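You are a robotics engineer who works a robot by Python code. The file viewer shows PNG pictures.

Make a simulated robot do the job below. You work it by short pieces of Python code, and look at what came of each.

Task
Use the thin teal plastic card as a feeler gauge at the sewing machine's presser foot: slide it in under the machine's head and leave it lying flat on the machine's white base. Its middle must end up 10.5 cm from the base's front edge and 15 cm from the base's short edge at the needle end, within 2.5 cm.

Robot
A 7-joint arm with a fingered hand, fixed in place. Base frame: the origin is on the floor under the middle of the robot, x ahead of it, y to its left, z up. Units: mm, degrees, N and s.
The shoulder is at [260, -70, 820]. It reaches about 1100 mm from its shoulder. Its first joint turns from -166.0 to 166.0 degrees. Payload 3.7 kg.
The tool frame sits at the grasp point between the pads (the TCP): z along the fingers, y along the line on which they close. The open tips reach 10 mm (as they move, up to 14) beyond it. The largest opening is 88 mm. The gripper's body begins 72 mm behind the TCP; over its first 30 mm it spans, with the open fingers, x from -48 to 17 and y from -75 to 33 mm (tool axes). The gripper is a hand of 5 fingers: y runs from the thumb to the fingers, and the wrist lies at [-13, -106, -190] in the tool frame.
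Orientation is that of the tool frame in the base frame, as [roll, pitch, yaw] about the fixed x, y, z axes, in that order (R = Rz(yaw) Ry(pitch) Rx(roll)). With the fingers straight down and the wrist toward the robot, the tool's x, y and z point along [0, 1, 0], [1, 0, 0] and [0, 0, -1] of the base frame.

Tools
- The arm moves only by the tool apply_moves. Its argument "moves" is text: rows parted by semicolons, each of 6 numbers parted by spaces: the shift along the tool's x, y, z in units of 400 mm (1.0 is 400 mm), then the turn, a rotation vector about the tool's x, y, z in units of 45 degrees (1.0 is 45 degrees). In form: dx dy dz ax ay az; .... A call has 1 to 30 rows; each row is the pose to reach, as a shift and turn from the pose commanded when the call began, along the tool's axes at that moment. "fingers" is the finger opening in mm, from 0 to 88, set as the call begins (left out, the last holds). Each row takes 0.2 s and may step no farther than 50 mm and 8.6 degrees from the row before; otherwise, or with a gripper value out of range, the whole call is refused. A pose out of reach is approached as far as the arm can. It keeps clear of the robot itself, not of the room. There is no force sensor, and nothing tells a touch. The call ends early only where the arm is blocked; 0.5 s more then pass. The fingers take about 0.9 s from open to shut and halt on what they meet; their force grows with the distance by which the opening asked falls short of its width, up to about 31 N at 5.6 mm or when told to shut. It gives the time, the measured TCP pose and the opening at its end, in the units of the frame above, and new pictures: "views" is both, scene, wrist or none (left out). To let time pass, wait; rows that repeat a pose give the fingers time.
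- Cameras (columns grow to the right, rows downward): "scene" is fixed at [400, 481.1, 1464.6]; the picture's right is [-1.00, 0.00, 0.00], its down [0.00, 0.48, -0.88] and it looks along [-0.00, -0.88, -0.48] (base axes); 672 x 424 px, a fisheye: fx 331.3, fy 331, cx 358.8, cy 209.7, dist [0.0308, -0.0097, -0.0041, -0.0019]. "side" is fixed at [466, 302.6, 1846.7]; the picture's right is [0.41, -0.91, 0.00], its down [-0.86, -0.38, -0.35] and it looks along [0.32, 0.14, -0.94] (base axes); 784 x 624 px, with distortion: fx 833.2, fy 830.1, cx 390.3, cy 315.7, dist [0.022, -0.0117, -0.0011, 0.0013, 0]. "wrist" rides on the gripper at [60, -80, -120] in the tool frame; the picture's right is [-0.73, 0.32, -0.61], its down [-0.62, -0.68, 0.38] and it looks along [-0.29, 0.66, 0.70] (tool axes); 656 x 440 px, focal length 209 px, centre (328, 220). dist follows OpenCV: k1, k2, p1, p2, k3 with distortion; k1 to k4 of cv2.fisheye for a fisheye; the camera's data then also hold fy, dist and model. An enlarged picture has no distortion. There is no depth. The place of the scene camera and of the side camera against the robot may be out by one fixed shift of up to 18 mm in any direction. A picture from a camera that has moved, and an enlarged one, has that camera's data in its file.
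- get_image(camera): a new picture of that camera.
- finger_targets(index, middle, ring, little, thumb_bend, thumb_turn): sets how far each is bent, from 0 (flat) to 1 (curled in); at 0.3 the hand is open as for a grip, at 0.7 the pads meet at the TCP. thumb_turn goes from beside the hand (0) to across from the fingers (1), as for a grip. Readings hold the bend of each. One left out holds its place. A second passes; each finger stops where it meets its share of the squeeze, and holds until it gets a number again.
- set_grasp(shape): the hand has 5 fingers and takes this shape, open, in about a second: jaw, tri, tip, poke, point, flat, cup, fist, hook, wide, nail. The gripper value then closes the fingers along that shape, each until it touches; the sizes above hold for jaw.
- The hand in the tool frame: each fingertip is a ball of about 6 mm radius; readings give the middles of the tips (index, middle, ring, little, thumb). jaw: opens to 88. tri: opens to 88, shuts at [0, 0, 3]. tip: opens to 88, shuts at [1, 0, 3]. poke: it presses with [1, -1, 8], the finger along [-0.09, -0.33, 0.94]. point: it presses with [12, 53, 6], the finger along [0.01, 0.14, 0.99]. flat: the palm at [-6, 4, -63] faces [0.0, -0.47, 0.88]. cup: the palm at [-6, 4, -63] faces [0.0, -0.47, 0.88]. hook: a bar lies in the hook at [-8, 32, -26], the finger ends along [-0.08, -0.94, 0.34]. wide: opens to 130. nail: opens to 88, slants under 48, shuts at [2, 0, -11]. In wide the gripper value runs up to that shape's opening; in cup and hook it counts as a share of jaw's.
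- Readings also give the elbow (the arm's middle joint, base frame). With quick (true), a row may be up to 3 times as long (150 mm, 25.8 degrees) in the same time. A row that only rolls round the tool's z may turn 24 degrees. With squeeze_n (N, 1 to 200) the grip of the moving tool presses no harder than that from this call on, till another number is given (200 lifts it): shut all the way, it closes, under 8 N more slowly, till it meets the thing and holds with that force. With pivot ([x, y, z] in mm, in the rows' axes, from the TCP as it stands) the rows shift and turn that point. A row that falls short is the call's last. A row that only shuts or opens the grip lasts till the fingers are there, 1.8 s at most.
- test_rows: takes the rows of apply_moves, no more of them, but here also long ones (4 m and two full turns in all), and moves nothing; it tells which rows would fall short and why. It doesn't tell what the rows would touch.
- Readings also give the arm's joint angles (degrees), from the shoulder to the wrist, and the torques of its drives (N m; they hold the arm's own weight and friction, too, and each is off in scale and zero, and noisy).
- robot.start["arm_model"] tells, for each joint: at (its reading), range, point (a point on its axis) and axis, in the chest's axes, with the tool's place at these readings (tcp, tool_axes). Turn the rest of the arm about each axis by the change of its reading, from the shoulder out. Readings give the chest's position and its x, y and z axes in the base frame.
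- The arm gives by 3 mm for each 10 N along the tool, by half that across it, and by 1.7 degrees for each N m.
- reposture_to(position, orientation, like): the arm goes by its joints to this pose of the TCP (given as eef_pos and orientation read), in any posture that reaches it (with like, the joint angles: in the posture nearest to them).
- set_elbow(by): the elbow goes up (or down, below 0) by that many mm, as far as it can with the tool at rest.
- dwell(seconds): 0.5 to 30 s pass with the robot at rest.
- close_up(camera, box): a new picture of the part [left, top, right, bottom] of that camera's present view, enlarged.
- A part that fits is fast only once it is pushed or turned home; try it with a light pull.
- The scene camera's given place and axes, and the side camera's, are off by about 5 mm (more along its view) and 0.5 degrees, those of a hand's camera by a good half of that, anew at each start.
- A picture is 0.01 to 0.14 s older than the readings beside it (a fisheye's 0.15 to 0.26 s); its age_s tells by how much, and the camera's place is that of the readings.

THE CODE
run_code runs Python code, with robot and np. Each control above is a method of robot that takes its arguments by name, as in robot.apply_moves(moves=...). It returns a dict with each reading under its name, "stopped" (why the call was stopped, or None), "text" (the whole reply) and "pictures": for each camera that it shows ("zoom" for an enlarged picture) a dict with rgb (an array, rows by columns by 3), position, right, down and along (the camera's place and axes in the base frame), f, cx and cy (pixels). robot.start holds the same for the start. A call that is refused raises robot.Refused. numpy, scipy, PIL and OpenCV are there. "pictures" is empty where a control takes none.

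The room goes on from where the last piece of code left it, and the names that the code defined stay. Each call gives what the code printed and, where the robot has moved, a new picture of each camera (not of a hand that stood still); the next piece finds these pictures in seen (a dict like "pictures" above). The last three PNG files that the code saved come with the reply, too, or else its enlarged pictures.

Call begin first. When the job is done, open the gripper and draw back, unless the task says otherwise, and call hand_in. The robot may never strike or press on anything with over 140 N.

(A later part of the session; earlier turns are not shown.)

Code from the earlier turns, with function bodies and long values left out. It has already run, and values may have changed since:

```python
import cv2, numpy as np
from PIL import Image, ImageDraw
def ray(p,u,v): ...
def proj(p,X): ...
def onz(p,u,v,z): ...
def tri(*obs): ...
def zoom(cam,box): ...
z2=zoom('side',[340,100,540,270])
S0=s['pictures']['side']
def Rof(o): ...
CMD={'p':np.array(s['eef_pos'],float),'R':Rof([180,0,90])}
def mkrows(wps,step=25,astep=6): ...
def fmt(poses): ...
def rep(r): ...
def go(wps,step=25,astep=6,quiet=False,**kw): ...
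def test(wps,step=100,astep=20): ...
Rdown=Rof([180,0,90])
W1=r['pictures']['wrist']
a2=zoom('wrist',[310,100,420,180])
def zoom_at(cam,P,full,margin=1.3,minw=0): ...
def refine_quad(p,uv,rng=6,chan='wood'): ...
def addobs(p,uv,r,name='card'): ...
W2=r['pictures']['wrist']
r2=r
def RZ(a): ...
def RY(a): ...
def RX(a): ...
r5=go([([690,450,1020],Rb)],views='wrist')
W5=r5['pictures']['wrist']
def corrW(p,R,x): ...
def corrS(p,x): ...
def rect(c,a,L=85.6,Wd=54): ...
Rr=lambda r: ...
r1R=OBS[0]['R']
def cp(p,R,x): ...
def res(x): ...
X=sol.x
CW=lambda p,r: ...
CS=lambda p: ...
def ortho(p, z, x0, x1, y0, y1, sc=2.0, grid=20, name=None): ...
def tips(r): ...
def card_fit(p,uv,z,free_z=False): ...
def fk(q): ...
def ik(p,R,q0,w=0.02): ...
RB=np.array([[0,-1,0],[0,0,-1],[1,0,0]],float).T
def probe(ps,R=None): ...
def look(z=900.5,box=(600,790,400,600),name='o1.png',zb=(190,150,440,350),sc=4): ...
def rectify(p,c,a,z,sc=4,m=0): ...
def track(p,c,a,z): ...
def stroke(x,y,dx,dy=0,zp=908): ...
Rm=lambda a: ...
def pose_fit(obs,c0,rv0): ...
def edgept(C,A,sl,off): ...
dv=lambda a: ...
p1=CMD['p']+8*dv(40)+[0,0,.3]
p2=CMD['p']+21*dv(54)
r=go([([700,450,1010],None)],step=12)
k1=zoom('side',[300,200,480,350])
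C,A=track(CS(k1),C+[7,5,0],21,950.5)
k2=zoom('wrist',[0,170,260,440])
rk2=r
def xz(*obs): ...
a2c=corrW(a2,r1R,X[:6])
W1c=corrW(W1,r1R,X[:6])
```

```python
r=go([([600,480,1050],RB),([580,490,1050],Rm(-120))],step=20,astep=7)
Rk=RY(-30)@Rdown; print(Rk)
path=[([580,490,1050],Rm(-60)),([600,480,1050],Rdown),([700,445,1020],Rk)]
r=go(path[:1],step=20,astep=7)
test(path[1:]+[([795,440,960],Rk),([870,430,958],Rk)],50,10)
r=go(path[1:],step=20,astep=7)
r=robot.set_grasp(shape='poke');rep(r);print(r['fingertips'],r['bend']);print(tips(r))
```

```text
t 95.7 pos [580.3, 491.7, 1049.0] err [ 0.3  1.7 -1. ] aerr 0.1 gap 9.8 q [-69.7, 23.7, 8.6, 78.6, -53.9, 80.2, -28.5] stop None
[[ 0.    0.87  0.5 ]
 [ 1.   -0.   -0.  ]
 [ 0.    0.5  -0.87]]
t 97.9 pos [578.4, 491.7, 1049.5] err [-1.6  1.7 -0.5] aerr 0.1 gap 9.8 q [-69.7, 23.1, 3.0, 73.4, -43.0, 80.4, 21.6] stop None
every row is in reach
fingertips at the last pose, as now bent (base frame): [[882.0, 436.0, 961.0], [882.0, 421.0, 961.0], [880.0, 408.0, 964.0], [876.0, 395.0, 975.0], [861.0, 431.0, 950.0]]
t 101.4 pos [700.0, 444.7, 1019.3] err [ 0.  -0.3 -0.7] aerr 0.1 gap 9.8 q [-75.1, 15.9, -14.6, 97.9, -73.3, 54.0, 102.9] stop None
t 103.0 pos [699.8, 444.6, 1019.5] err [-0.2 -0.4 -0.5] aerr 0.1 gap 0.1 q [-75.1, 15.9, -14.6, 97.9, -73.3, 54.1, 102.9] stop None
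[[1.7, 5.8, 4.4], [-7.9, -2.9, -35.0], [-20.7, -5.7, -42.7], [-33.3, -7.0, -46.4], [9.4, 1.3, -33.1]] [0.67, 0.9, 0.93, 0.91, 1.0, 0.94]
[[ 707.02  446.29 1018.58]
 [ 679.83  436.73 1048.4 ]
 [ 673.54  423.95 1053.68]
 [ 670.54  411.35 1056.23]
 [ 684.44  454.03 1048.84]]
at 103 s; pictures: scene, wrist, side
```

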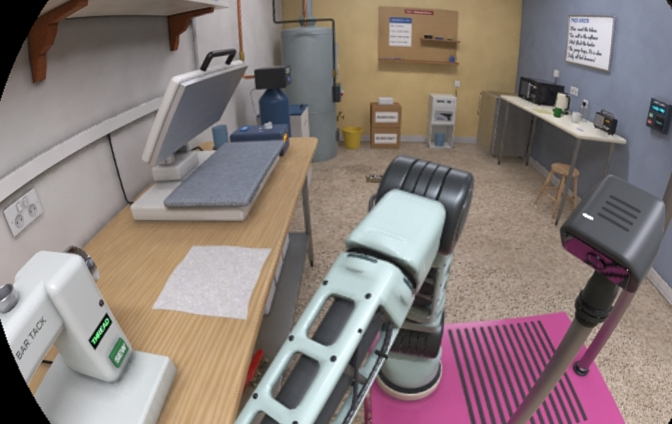

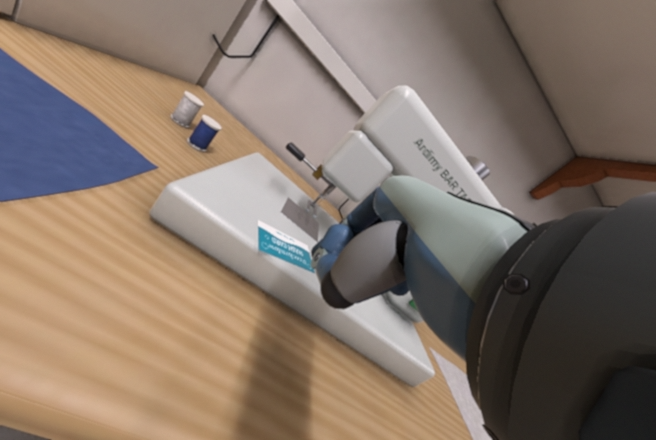

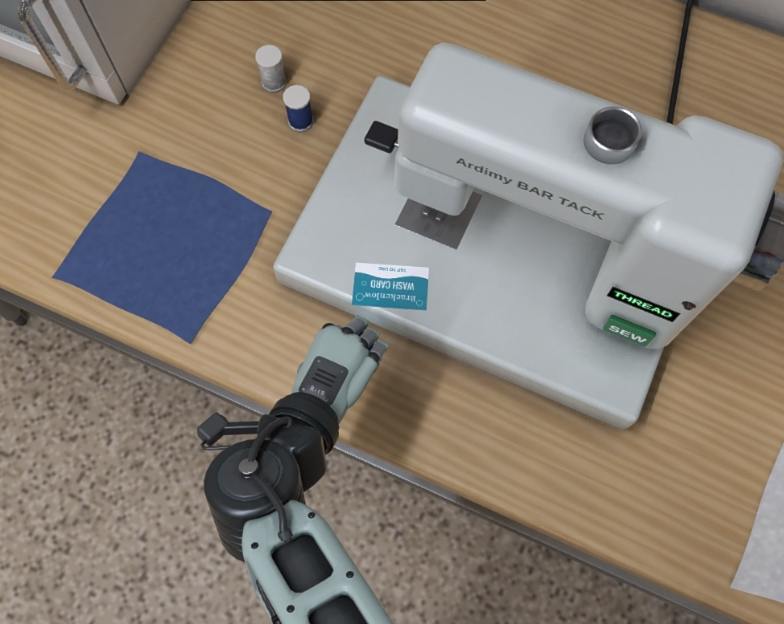

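```python
Rk=RY(-25)@Rdown
r=go([([770,440,990],Rk)],step=15)
it=np.array(r['fingertips'][0]);print(r['fingertips'])
T=lambda x,y,z: np.array([x,y,z])-Rk@it
r=go([(T(795,442,975),Rk),(T(795,442,963),Rk)],step=5)
r=probe([T(795,442,z) for z in (960,959,958,957,956,955)])
print(tips(r))
k1=zoom('side',[300,200,480,350]); k2=zoom('wrist',[220,170,400,330])
```

```text
t 104.8 pos [770.1, 441.6, 989.8] err [ 0.1  1.6 -0.2] aerr 0.4 gap 0.1 q [-67.6, 21.1, -14.8, 92.6, -67.2, 46.5, 96.1] stop None
[[1.7, 1.2, 2.2], [-8.1, -3.2, -40.0], [-21.5, -6.0, -45.9], [-31.3, -7.4, -52.1], [5.3, -1.7, -34.8]]
t 106.9 pos [793.2, 440.9, 962.7] err [ 0.22  0.6  -1.79] aerr 0.4 gap 0.1 q [-66.2, 23.7, -15.7, 92.6, -68.8, 43.6, 98.4] stop None
[792.98 440.3  961.49] err [-0.18  1.   -0.79] tq [-35.11, -0.61, -9.39, -0.6, -0.01] tips [[1.7, 1.2, 2.2], [-8.1, -3.2, -40.0], [5.3, -1.7, -34.8]]
[792.98 440.3  960.49] err [-0.18  0.6  -0.29] tq [-37.16, -1.4, -9.14, -0.73, -0.13] tips [[1.7, 1.2, 2.2], [-8.1, -3.2, -40.0], [5.3, -1.7, -34.8]]
[792.98 440.3  959.49] err [-1.08  1.1  -1.09] tq [-36.26, -0.62, -9.1, -0.73, -0.06] tips [[1.7, 1.2, 2.2], [-8.1, -3.2, -40.0], [5.3, -1.7, -34.8]]
[792.98 440.3  958.49] err [-0.78  1.1  -0.29] tq [-36.76, -0.76, -9.22, -0.72, -0.13] tips [[1.7, 1.2, 2.2], [-8.1, -3.2, -40.0], [5.3, -1.7, -34.8]]
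[792.98 440.3  957.49] err [-0.98  1.6   0.21] tq [-33.98, -0.62, -8.51, -0.46, -0.18] tips [[2.4, 0.6, 2.9], [-8.1, -3.2, -40.0], [5.3, -1.7, -34.8]]
[792.98 440.3  956.49] err [-0.58  0.9   0.91] tq [-35.1, -0.57, -8.87, -0.46, -0.06] tips [[1.0, 3.7, 3.2], [-8.1, -3.2, -40.0], [5.3, -1.7, -34.8]]
[[ 797.11  442.19  956.08]
 [ 772.41  433.28  992.24]
 [ 767.36  419.9   996.45]
 [ 763.44  410.13 1001.5 ]
 [ 775.99  446.66  988.11]]
at 110 s; pictures: scene, wrist, side, 172_zoom.png, 173_zoom.png
```

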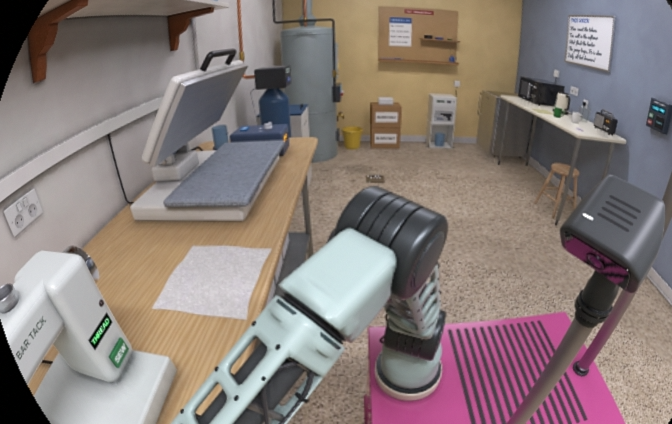

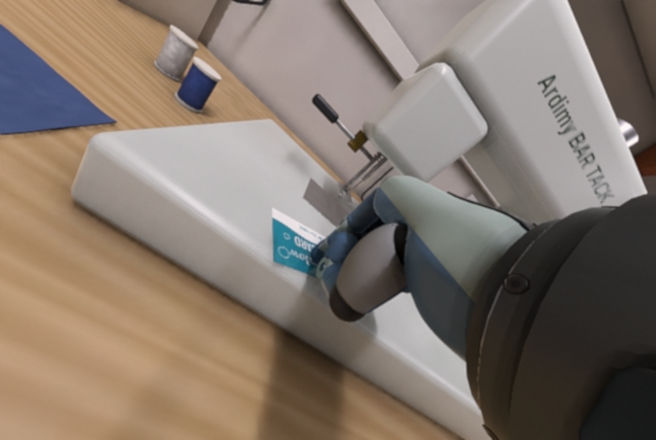

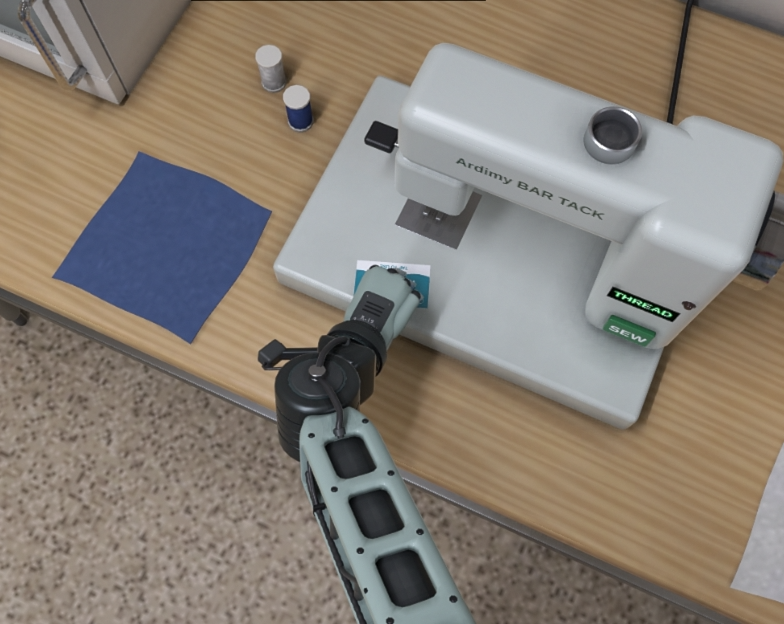

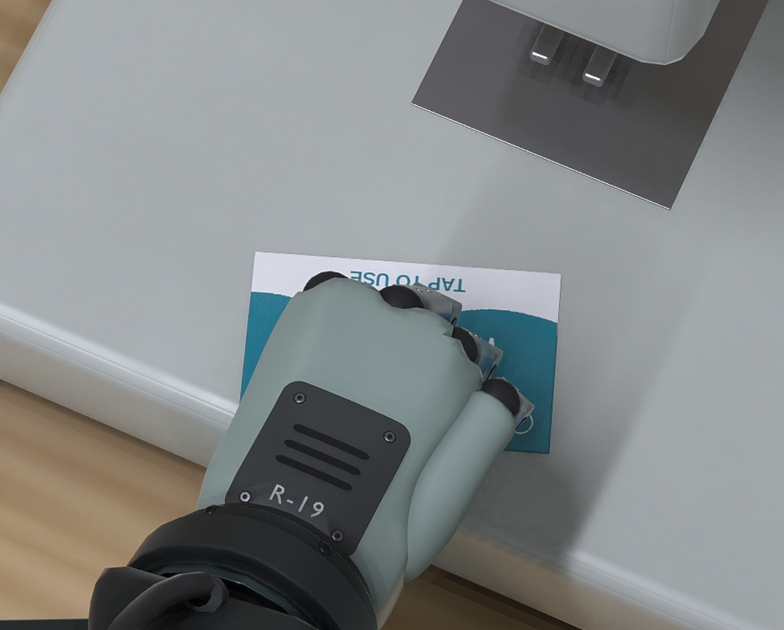

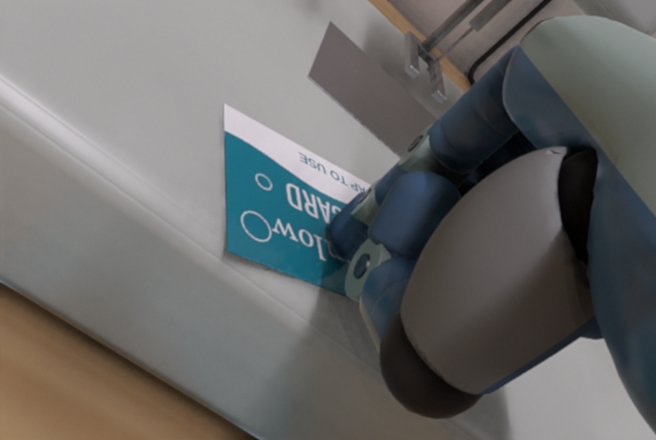

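```python
r=go([(CMD['p']+[26,-5,-0.5],None)],step=3)
print(r['fingertips'][0],tips(r)[0],r['joint torques'])
k1=zoom('side',[330,180,490,310]); k2=zoom('wrist',[220,170,400,330])
ortho(CS(k1),950.5,780,930,360,520,5,grid=10,name='o1.png'); ortho(CW(k2,r),950.5,780,930,360,520,5,grid=10,name='o2.png')
```

```text
t 112.3 pos [817.7, 434.4, 958.0] err [-1.28 -0.9   2.01] aerr 0.3 gap 0.1 q [-63.7, 25.2, -15.7, 90.9, -67.8, 41.3, 96.7] stop None
[2.9, -5.9, -1.4] [811.75 437.29 956.79] [1.55, -30.3, -0.22, -6.75, 0.11, -0.27, 0.03]
at 112 s; pictures: scene, wrist, side, o1.png, o2.png
```

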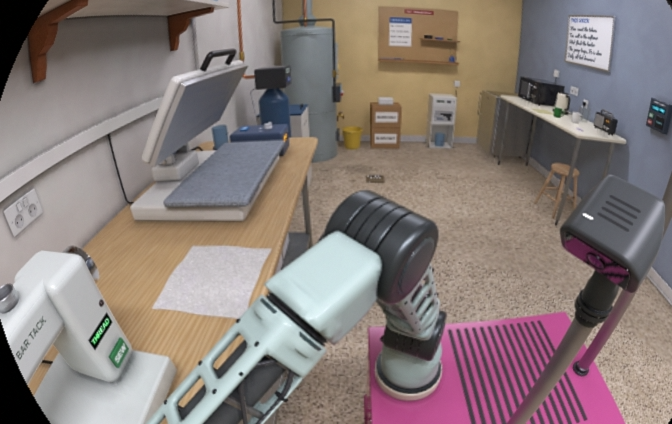

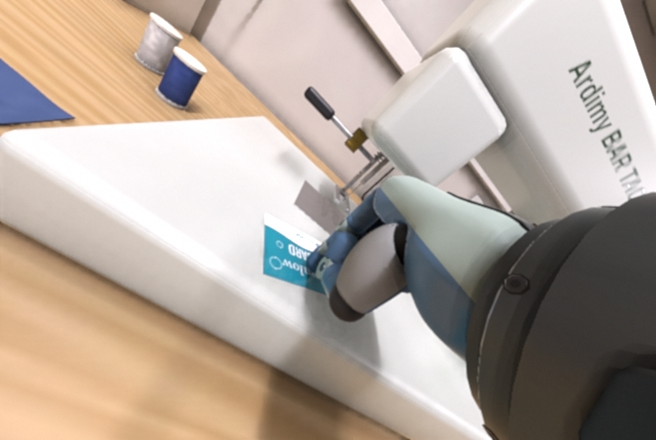

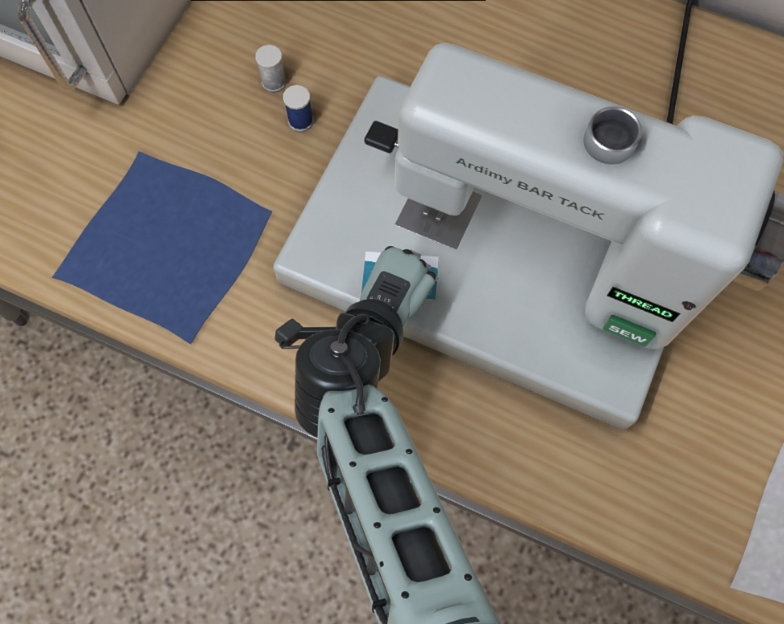

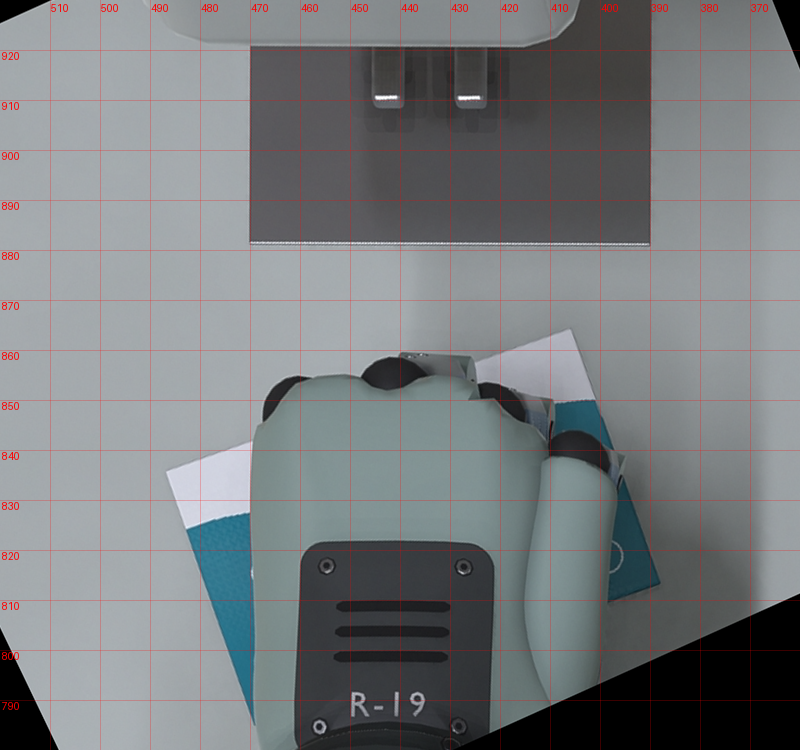

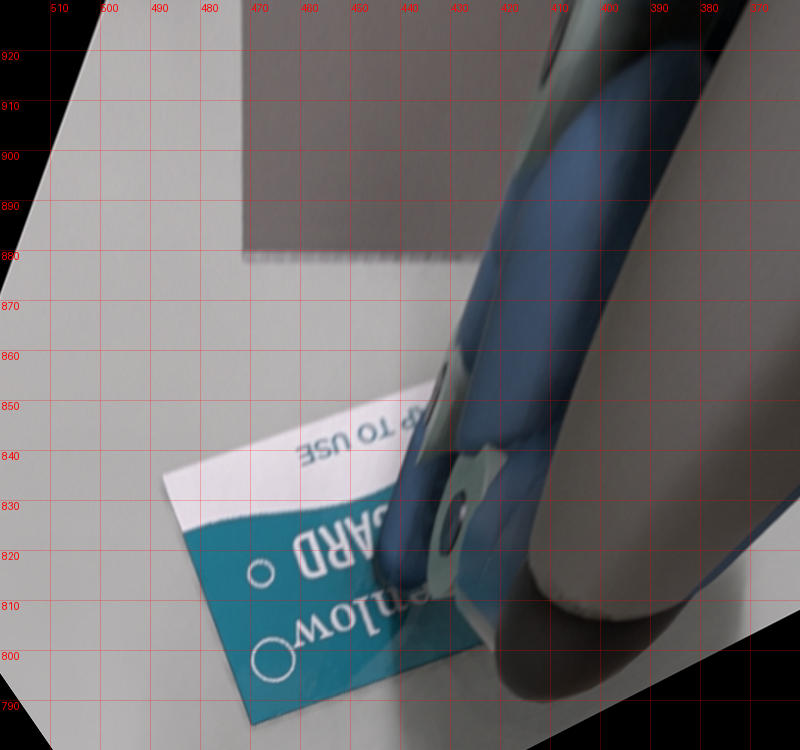

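```python
r=go([(CMD['p']+[12,-2,0.5],None)],step=3)
print(r['fingertips'][0],tips(r)[0],r['joint torques'])
r=go([(CMD['p']+[12,-2,0],None)],step=2)
print(r['fingertips'][0],tips(r)[0],r['joint torques'])
k1=zoom('side',[330,180,490,330]); k2=zoom('wrist',[220,170,400,330])
ortho(CS(k1),950.5,780,930,360,520,5,grid=10,name='o1.png'); ortho(CW(k2,r),950.5,780,930,360,520,5,grid=10,name='o2.png')
```

```text
t 113.7 pos [830.4, 433.5, 958.1] err [-0.58  0.2   1.61] aerr 0.2 gap 0.1 q [-62.5, 25.9, -15.7, 89.7, -67.2, 40.5, 95.7] stop None
[2.9, -7.8, -0.6] [823.07 436.4  955.37] [1.5, -31.96, -0.98, -7.21, -0.12, -0.14, 0.09]
t 115.2 pos [841.3, 431.8, 957.7] err [-1.68  0.5   1.21] aerr 0.3 gap 0.1 q [-61.5, 26.6, -15.7, 88.6, -66.8, 39.8, 94.7] stop None
[2.7, -6.5, -0.3] [835.27 434.48 955.24] [0.91, -33.87, -0.2, -7.11, -0.19, -0.24, 0.14]
at 115 s; pictures: scene, wrist, side, o1.png, o2.png
```

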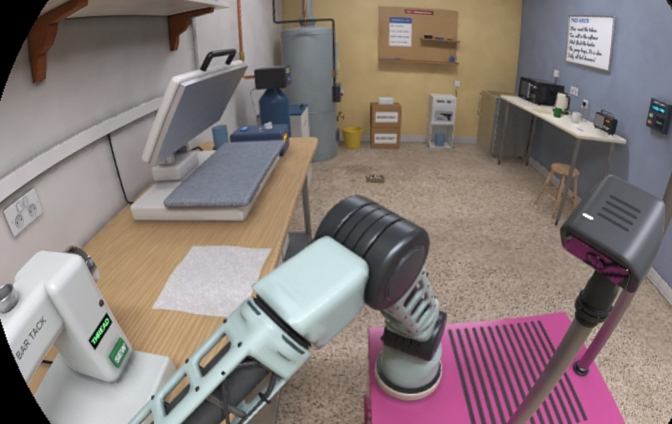

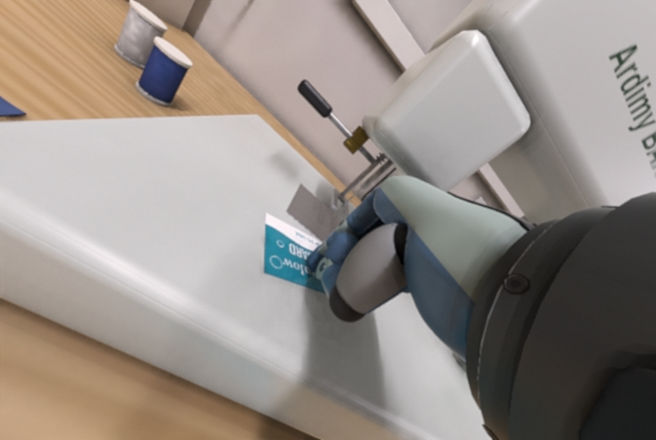

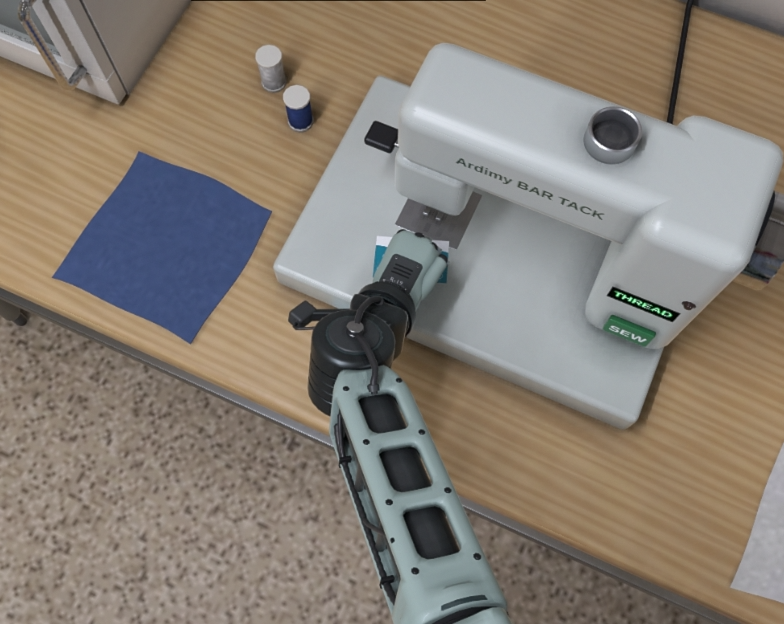

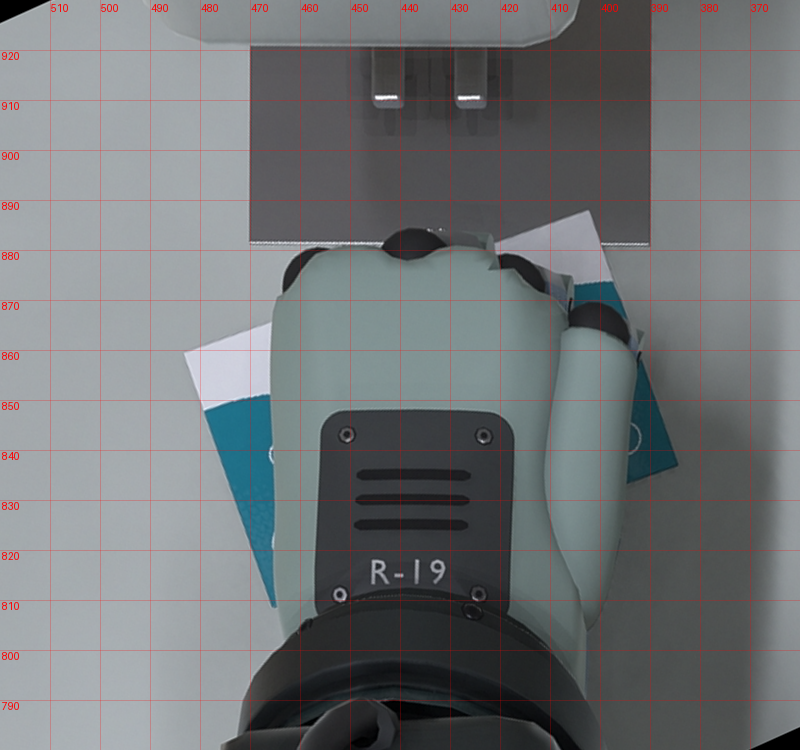

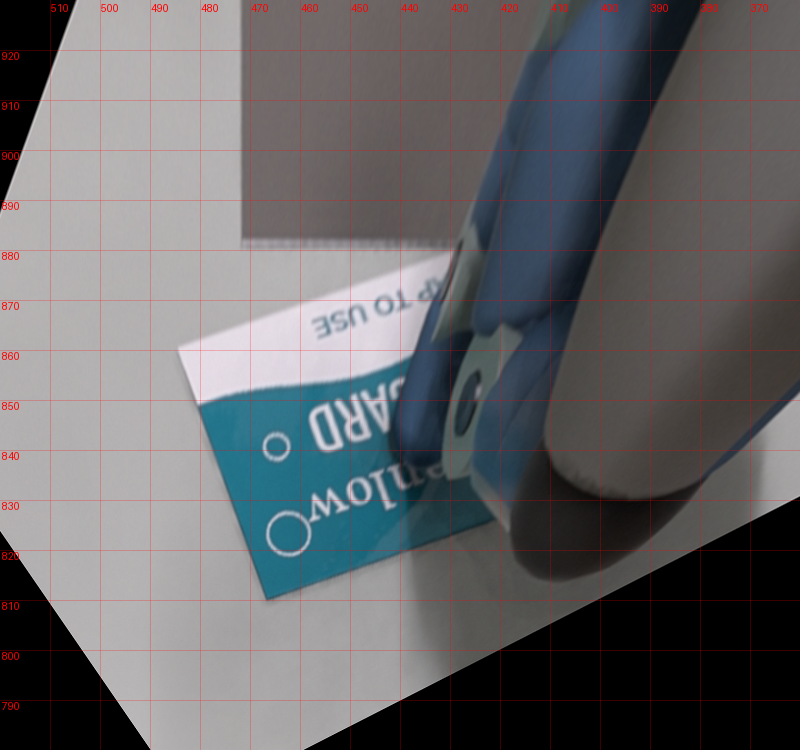

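```python
Rk2=RY(-33)@Rdown
r=go([(CMD['p']+[2,0,0.6],Rk2)],step=3,astep=2)
print(r['fingertips'][0],tips(r)[0],r['joint torques'])
r=go([(CMD['p']+[22,-3.5,0],None)],step=2)
print(r['fingertips'][0],tips(r)[0],r['joint torques'])
k1=zoom('side',[330,170,490,320]); k2=zoom('wrist',[220,100,460,330])
ortho(CS(k1),950.5,800,950,360,520,5,grid=10,name='o1.png'); ortho(CW(k2,r),950.5,800,950,360,520,5,grid=10,name='o2.png')
```

```text
t 117.0 pos [844.9, 433.5, 958.3] err [-0.08  2.2   1.21] aerr 0.1 gap 0.1 q [-67.6, 27.6, -22.6, 92.3, -80.3, 38.8, 109.5] stop None
[2.3, -6.0, -1.3] [839.16 435.8  956.14] [0.51, -35.35, -0.82, -7.75, -0.07, 0.09, 0.03]
t 119.9 pos [866.9, 428.0, 957.4] err [-0.08  0.2   0.31] aerr 0.2 gap 0.1 q [-65.5, 28.9, -22.6, 90.2, -79.7, 37.0, 108.3] stop None
[3.2, -6.5, 0.7] [861.83 431.21 953.28] [1.23, -34.18, -1.5, -7.11, -0.25, -0.1, 0.08]
at 120 s; pictures: scene, wrist, side, o1.png, o2.png
```

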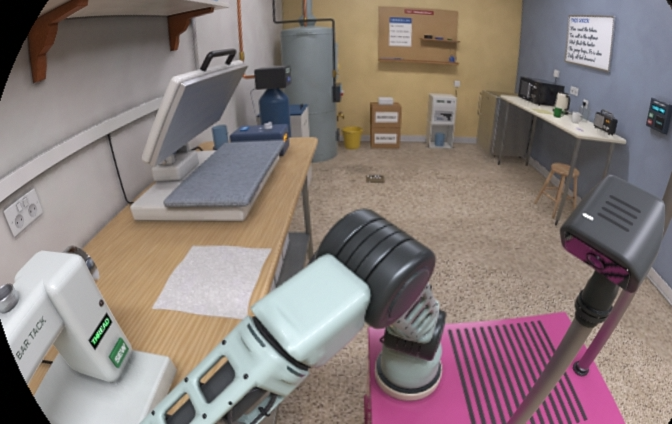

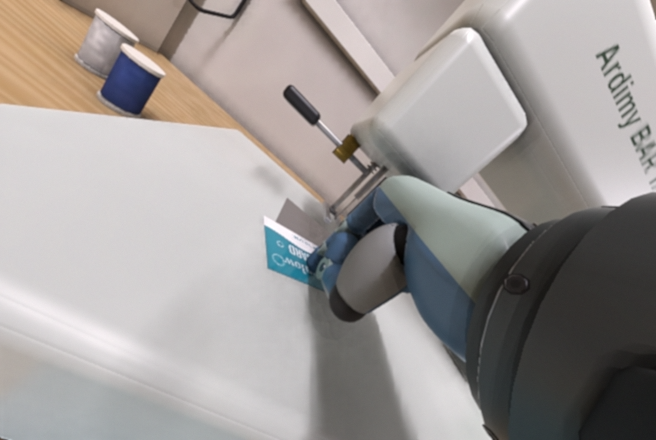

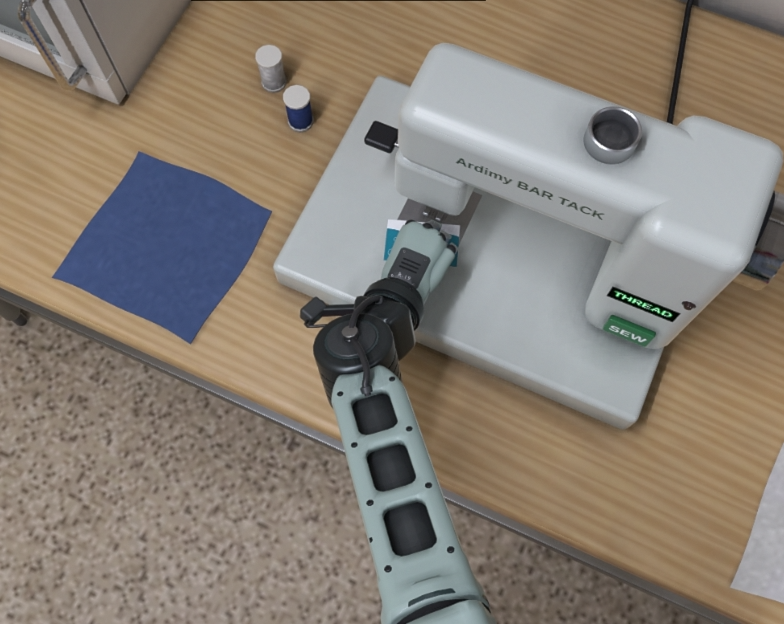

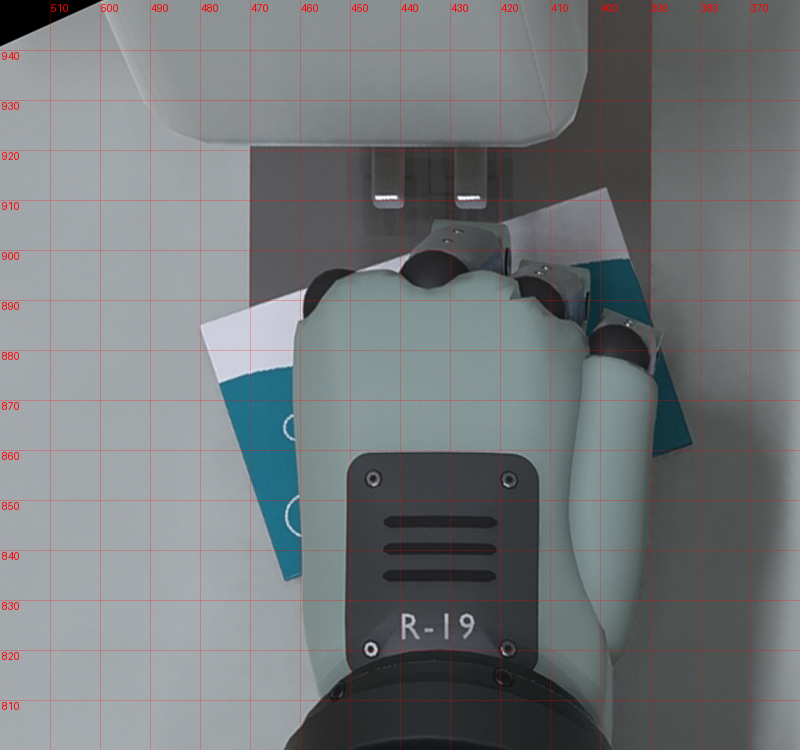

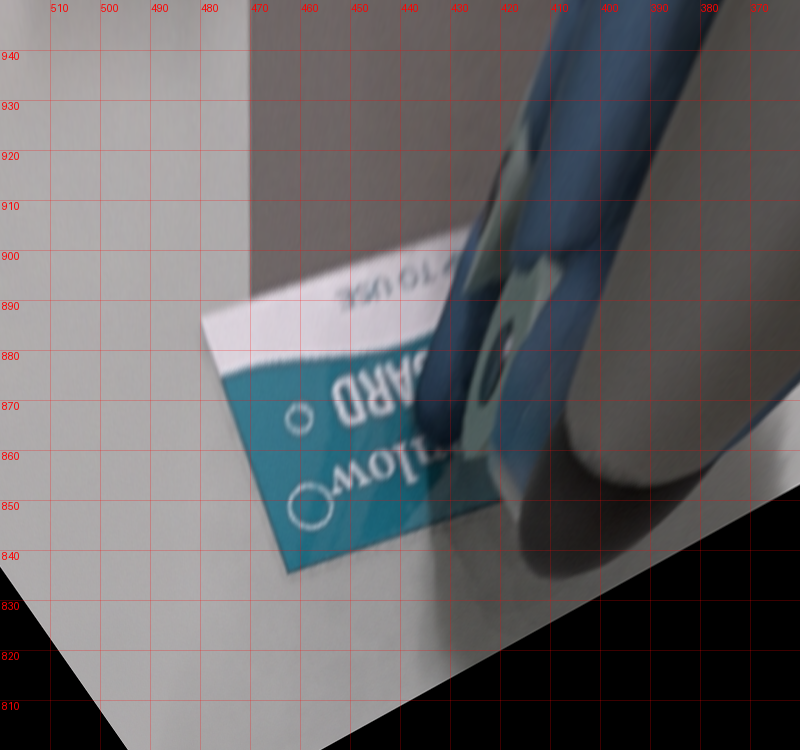

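```python
r=go([(CMD['p']+[-1,0,7],None)],step=1,quiet=True)
r=go([(CMD['p']+[-40,0,8],None),([720,430,1010],None)],step=10)
k1=zoom('side',[270,150,520,360]); ks=CS(k1)
k3=CS(zoom('side',[355,175,495,290])); C,A=track(k3,[877,430],19,950.5)
k2=zoom('wrist',[220,150,380,290])
ortho(ks,950.5,750,960,350,600,3.5,grid=10,name='o1.png'); Image.fromarray(k3['rgb']).save('o2.png'); Image.fromarray(k2['rgb']).save('o3.png')
```

```text
t 125.6 pos [720.3, 431.3, 1010.1] err [0.3 1.3 0.1] aerr 0.2 gap 0.1 q [-76.5, 16.4, -18.7, 100.4, -78.5, 51.4, 107.8] stop None
card [873.62 430.36 950.5 ] ang 18.6 scale 1.003 inl 177
at 126 s; pictures: scene, wrist, side, o1.png, o2.png, o3.png
```

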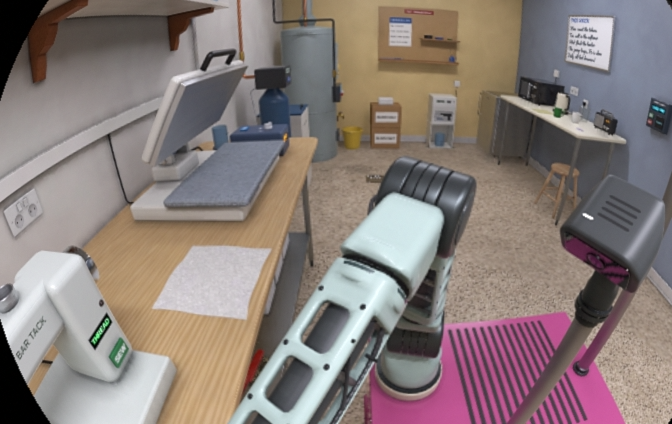

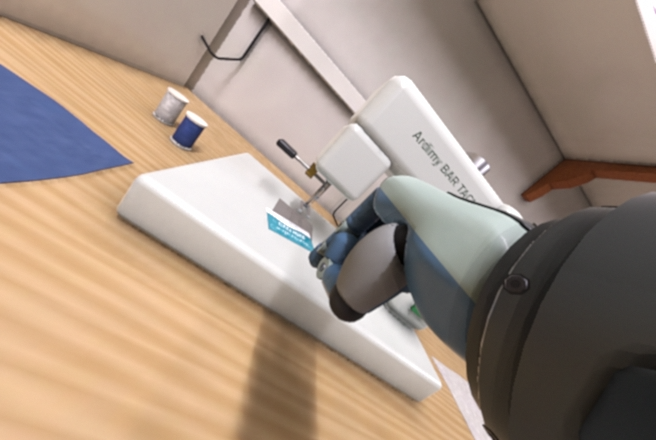

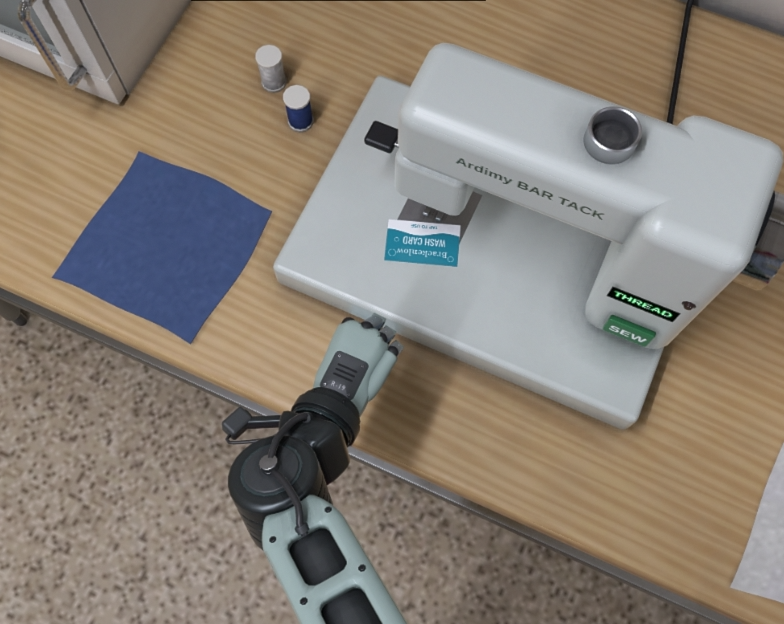

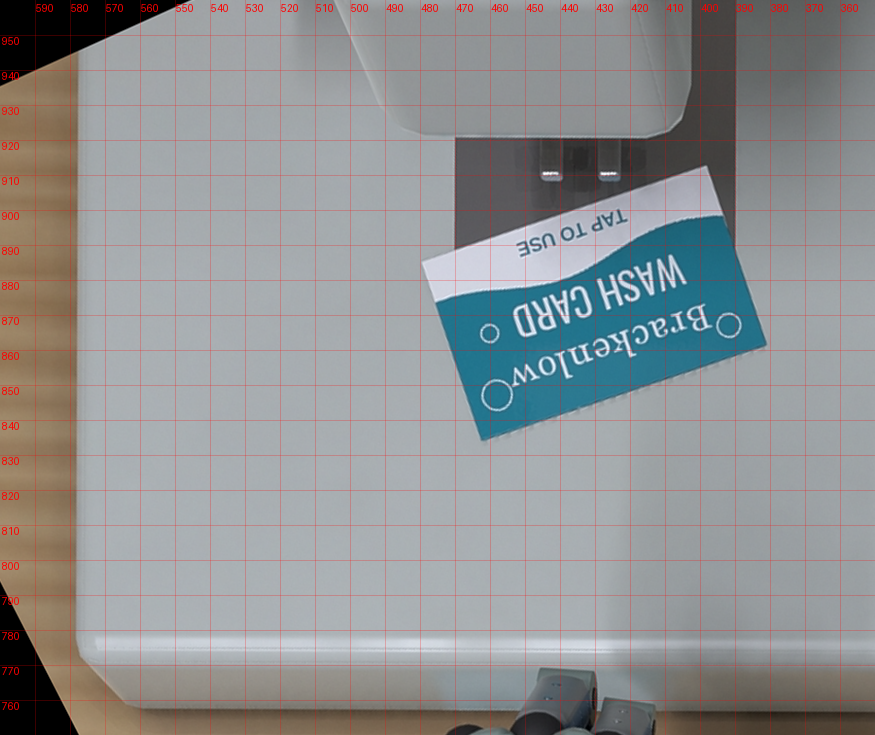

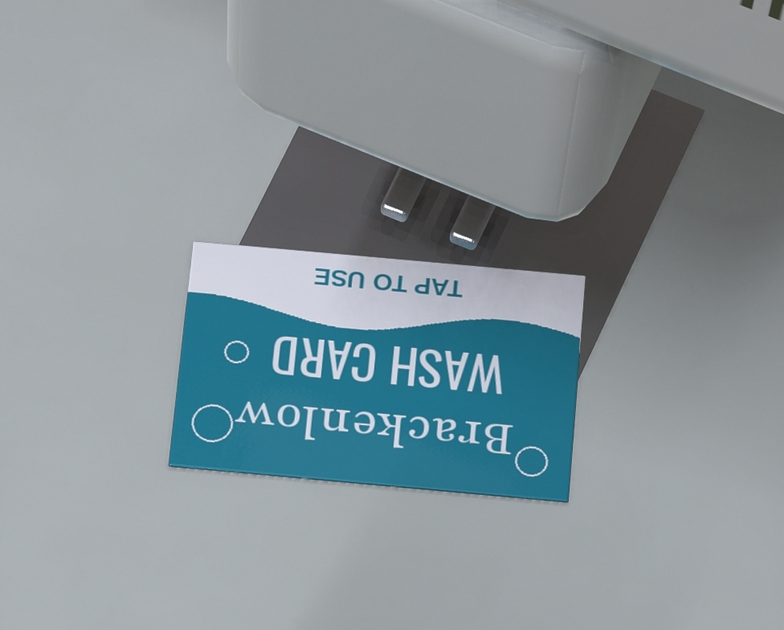

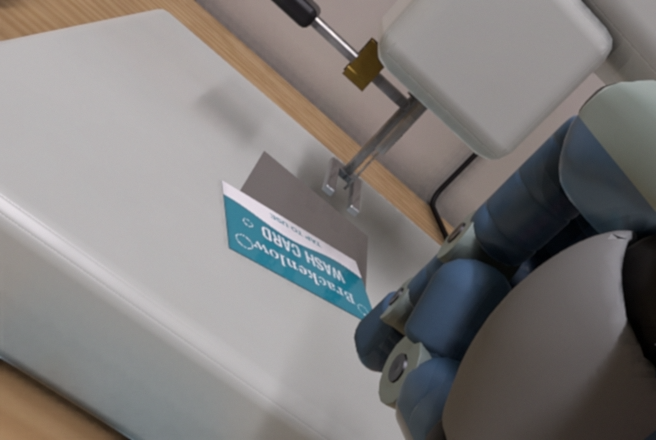

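```python
it=np.array(r['fingertips'][0]);print(it)
T=lambda x,y,z: np.array([x,y,z])-Rk2@it
r=go([(T(820,430,975),None),(T(856,430,964),None)],step=10)
r=go([(T(856,430,955.3),None)],step=1.5)
print(r['fingertips'][0],tips(r)[0],r['joint torques'])
k1=CS(zoom('side',[355,175,495,290]))
ortho(k1,950.5,820,930,370,500,6,grid=10,name='o1.png')
```

```text
[ 2.  -2.   2.2]
t 129.1 pos [857.3, 428.8, 965.0] err [ 0.82  0.8  -1.93] aerr 0.2 gap 0.1 q [-66.2, 27.7, -22.5, 90.8, -79.3, 38.0, 107.5] stop None
t 130.8 pos [857.2, 430.8, 957.7] err [ 0.72  2.8  -0.53] aerr 0.2 gap 0.1 q [-66.5, 28.1, -22.7, 91.4, -80.2, 37.8, 109.0] stop None
[2.0, -2.0, 2.2] [856.71 432.8  954.77] [0.78, -37.92, -1.08, -8.94, -0.35, -0.01, 0.14]
at 131 s; pictures: scene, wrist, side, o1.png
```

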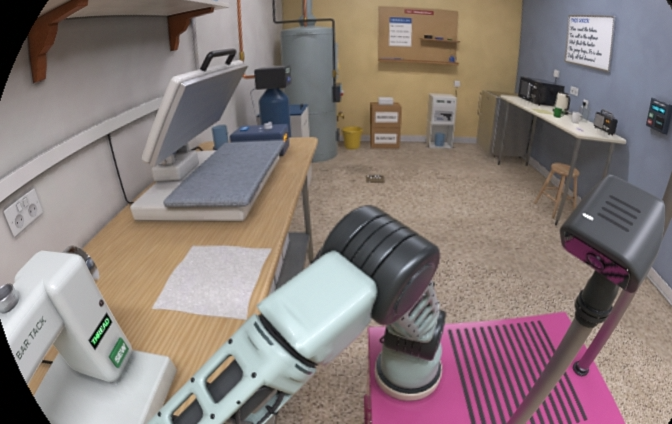

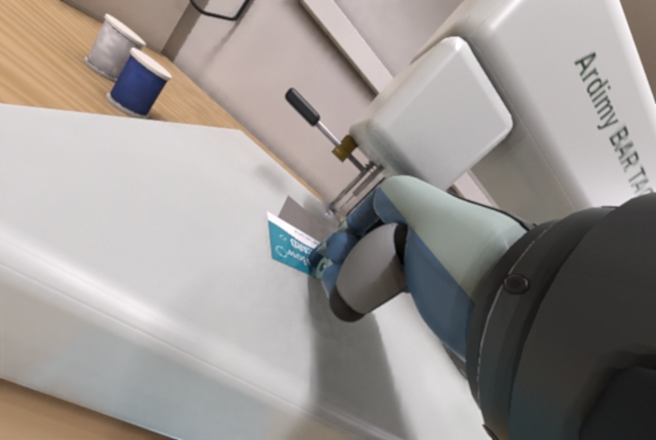

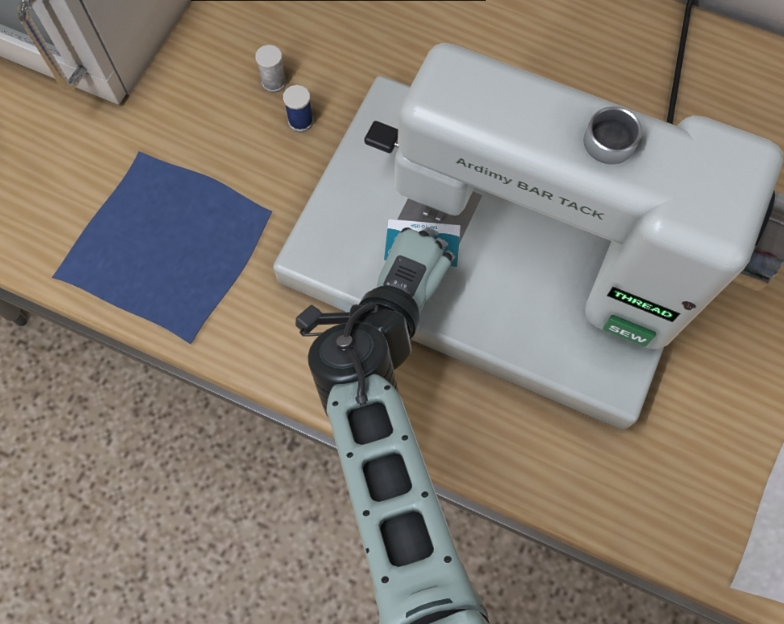

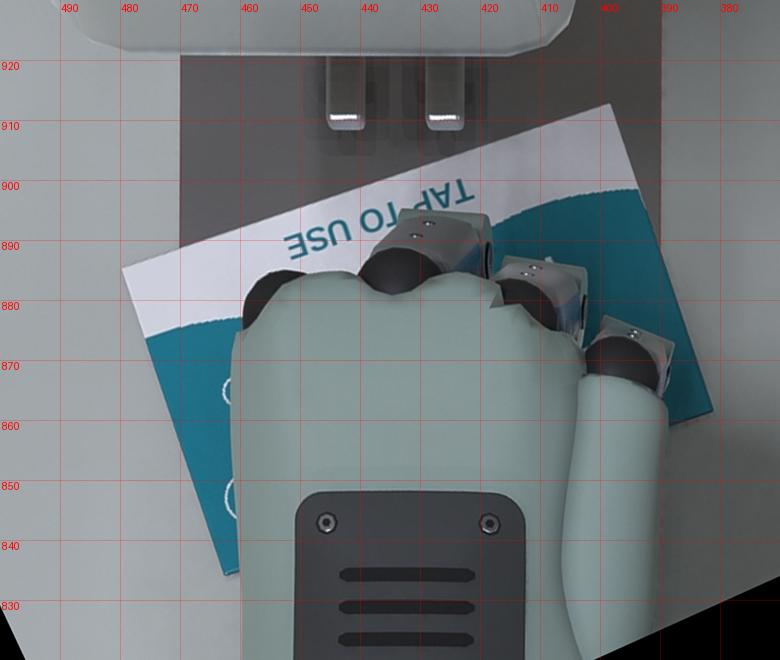

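```python
r=go([(CMD['p']+[0,0,-1.5],None)],step=1,quiet=True)
r=go([(CMD['p']+[7,0,0],None)],step=1.5)
print(r['fingertips'][0],tips(r)[0],r['joint torques'])
k1=CS(zoom('side',[355,175,495,290]))
ortho(k1,950.5,820,930,370,500,6,grid=10,name='o1.png')
```

```text
t 133.1 pos [865.0, 429.3, 956.8] err [1.52 1.3  0.07] aerr 0.1 gap 0.1 q [-65.8, 28.7, -22.7, 90.6, -79.9, 37.2, 108.6] stop None
[2.3, 1.3, 1.4] [866.85 431.6  956.34] [1.19, -36.71, -1.52, -8.0, -0.52, -0.06, 0.15]
at 133 s; pictures: scene, wrist, side, o1.png
```

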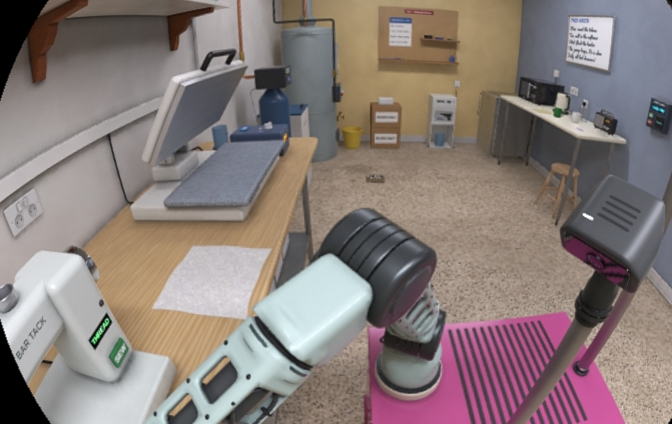

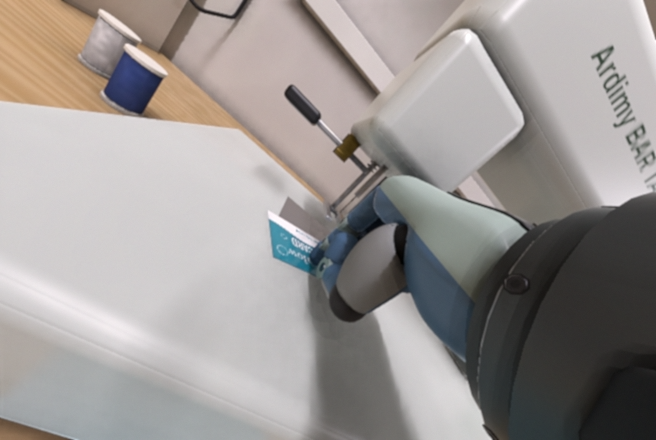

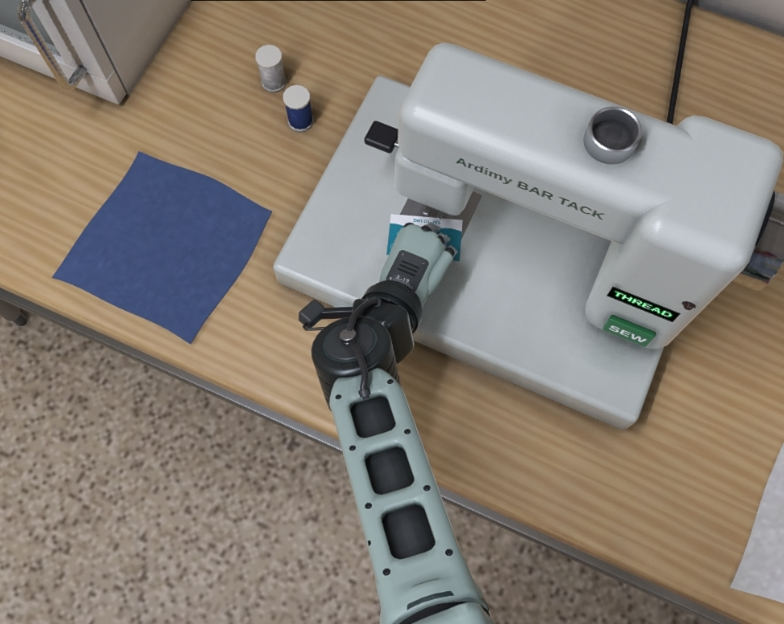

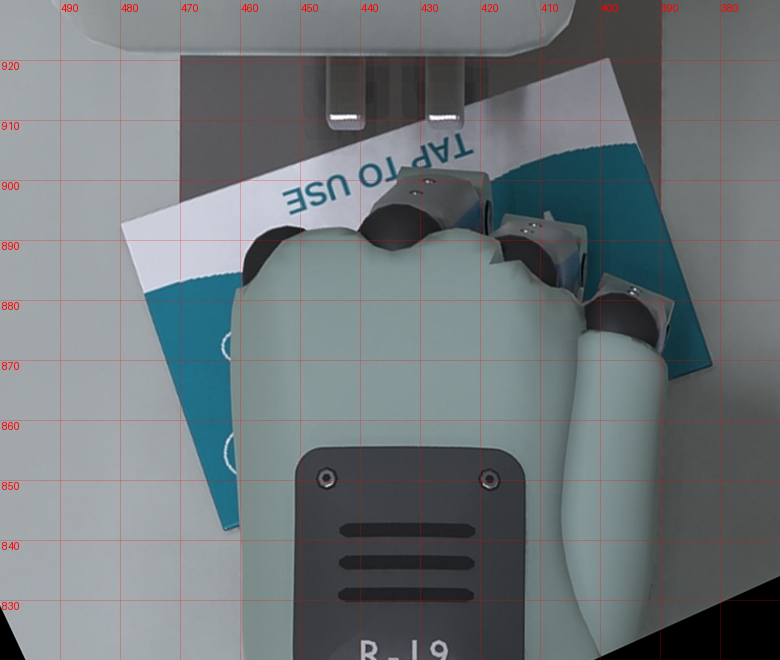

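```python
r=go([(CMD['p']+[-3.5,0,0],None)],step=1,quiet=True)
r=go([(CMD['p']+[0,0,7],None)],step=1,quiet=True)
r=go([(CMD['p']+[-40,0,8],None),([720,430,1010],None),([580,430,1080],RY(-10)@Rdown)],step=15)
r=robot.set_grasp(shape='jaw');rep(r)
r=go([(CMD['p'],None)]*3,fingers=88,squeeze_n=200)
r=robot.dwell(seconds=3);rep(r)
ks=CS(zoom('side',[270,150,520,360]))
k3=CS(zoom('side',[355,175,495,290])); C,A=track(k3,[877,430],19,950.5)
print('from front edge',C[0]-771.5,'from needle end',579.5-C[1])
k2=zoom('wrist',[280,110,420,210])
ortho(ks,950.5,750,960,350,600,3.5,grid=10,name='o1.png'); Image.fromarray(k3['rgb']).save('o2.png'); Image.fromarray(k2['rgb']).save('o3.png')
```

```text
t 141.1 pos [579.0, 431.1, 1081.5] err [-1.   1.1  1.5] aerr 0.1 gap 0.1 q [-77.8, 7.9, -9.4, 91.5, -45.9, 67.7, 81.8] stop None
t 142.0 pos [579.4, 431.0, 1081.3] err [-0.6  1.   1.3] aerr 0.1 gap 80.2 q [-77.8, 7.9, -9.4, 91.5, -45.9, 67.7, 81.7] stop None
t 142.7 pos [579.4, 431.0, 1081.4] err [-0.6  1.   1.4] aerr 0.1 gap 87.8 q [-77.8, 7.9, -9.4, 91.5, -45.9, 67.7, 81.7] stop None
t 145.7 pos [579.4, 431.0, 1081.4] err [-0.6  1.   1.4] aerr 0.1 gap 87.8 q [-77.8, 7.9, -9.4, 91.5, -45.9, 67.7, 81.7] stop None
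card [877.21 430.89 950.5 ] ang 18.5 scale 1.003 inl 165
from front edge 105.71399697990375 from needle end 148.60961797261928
at 146 s; pictures: scene, wrist, side, o1.png, o2.png, o3.png
```

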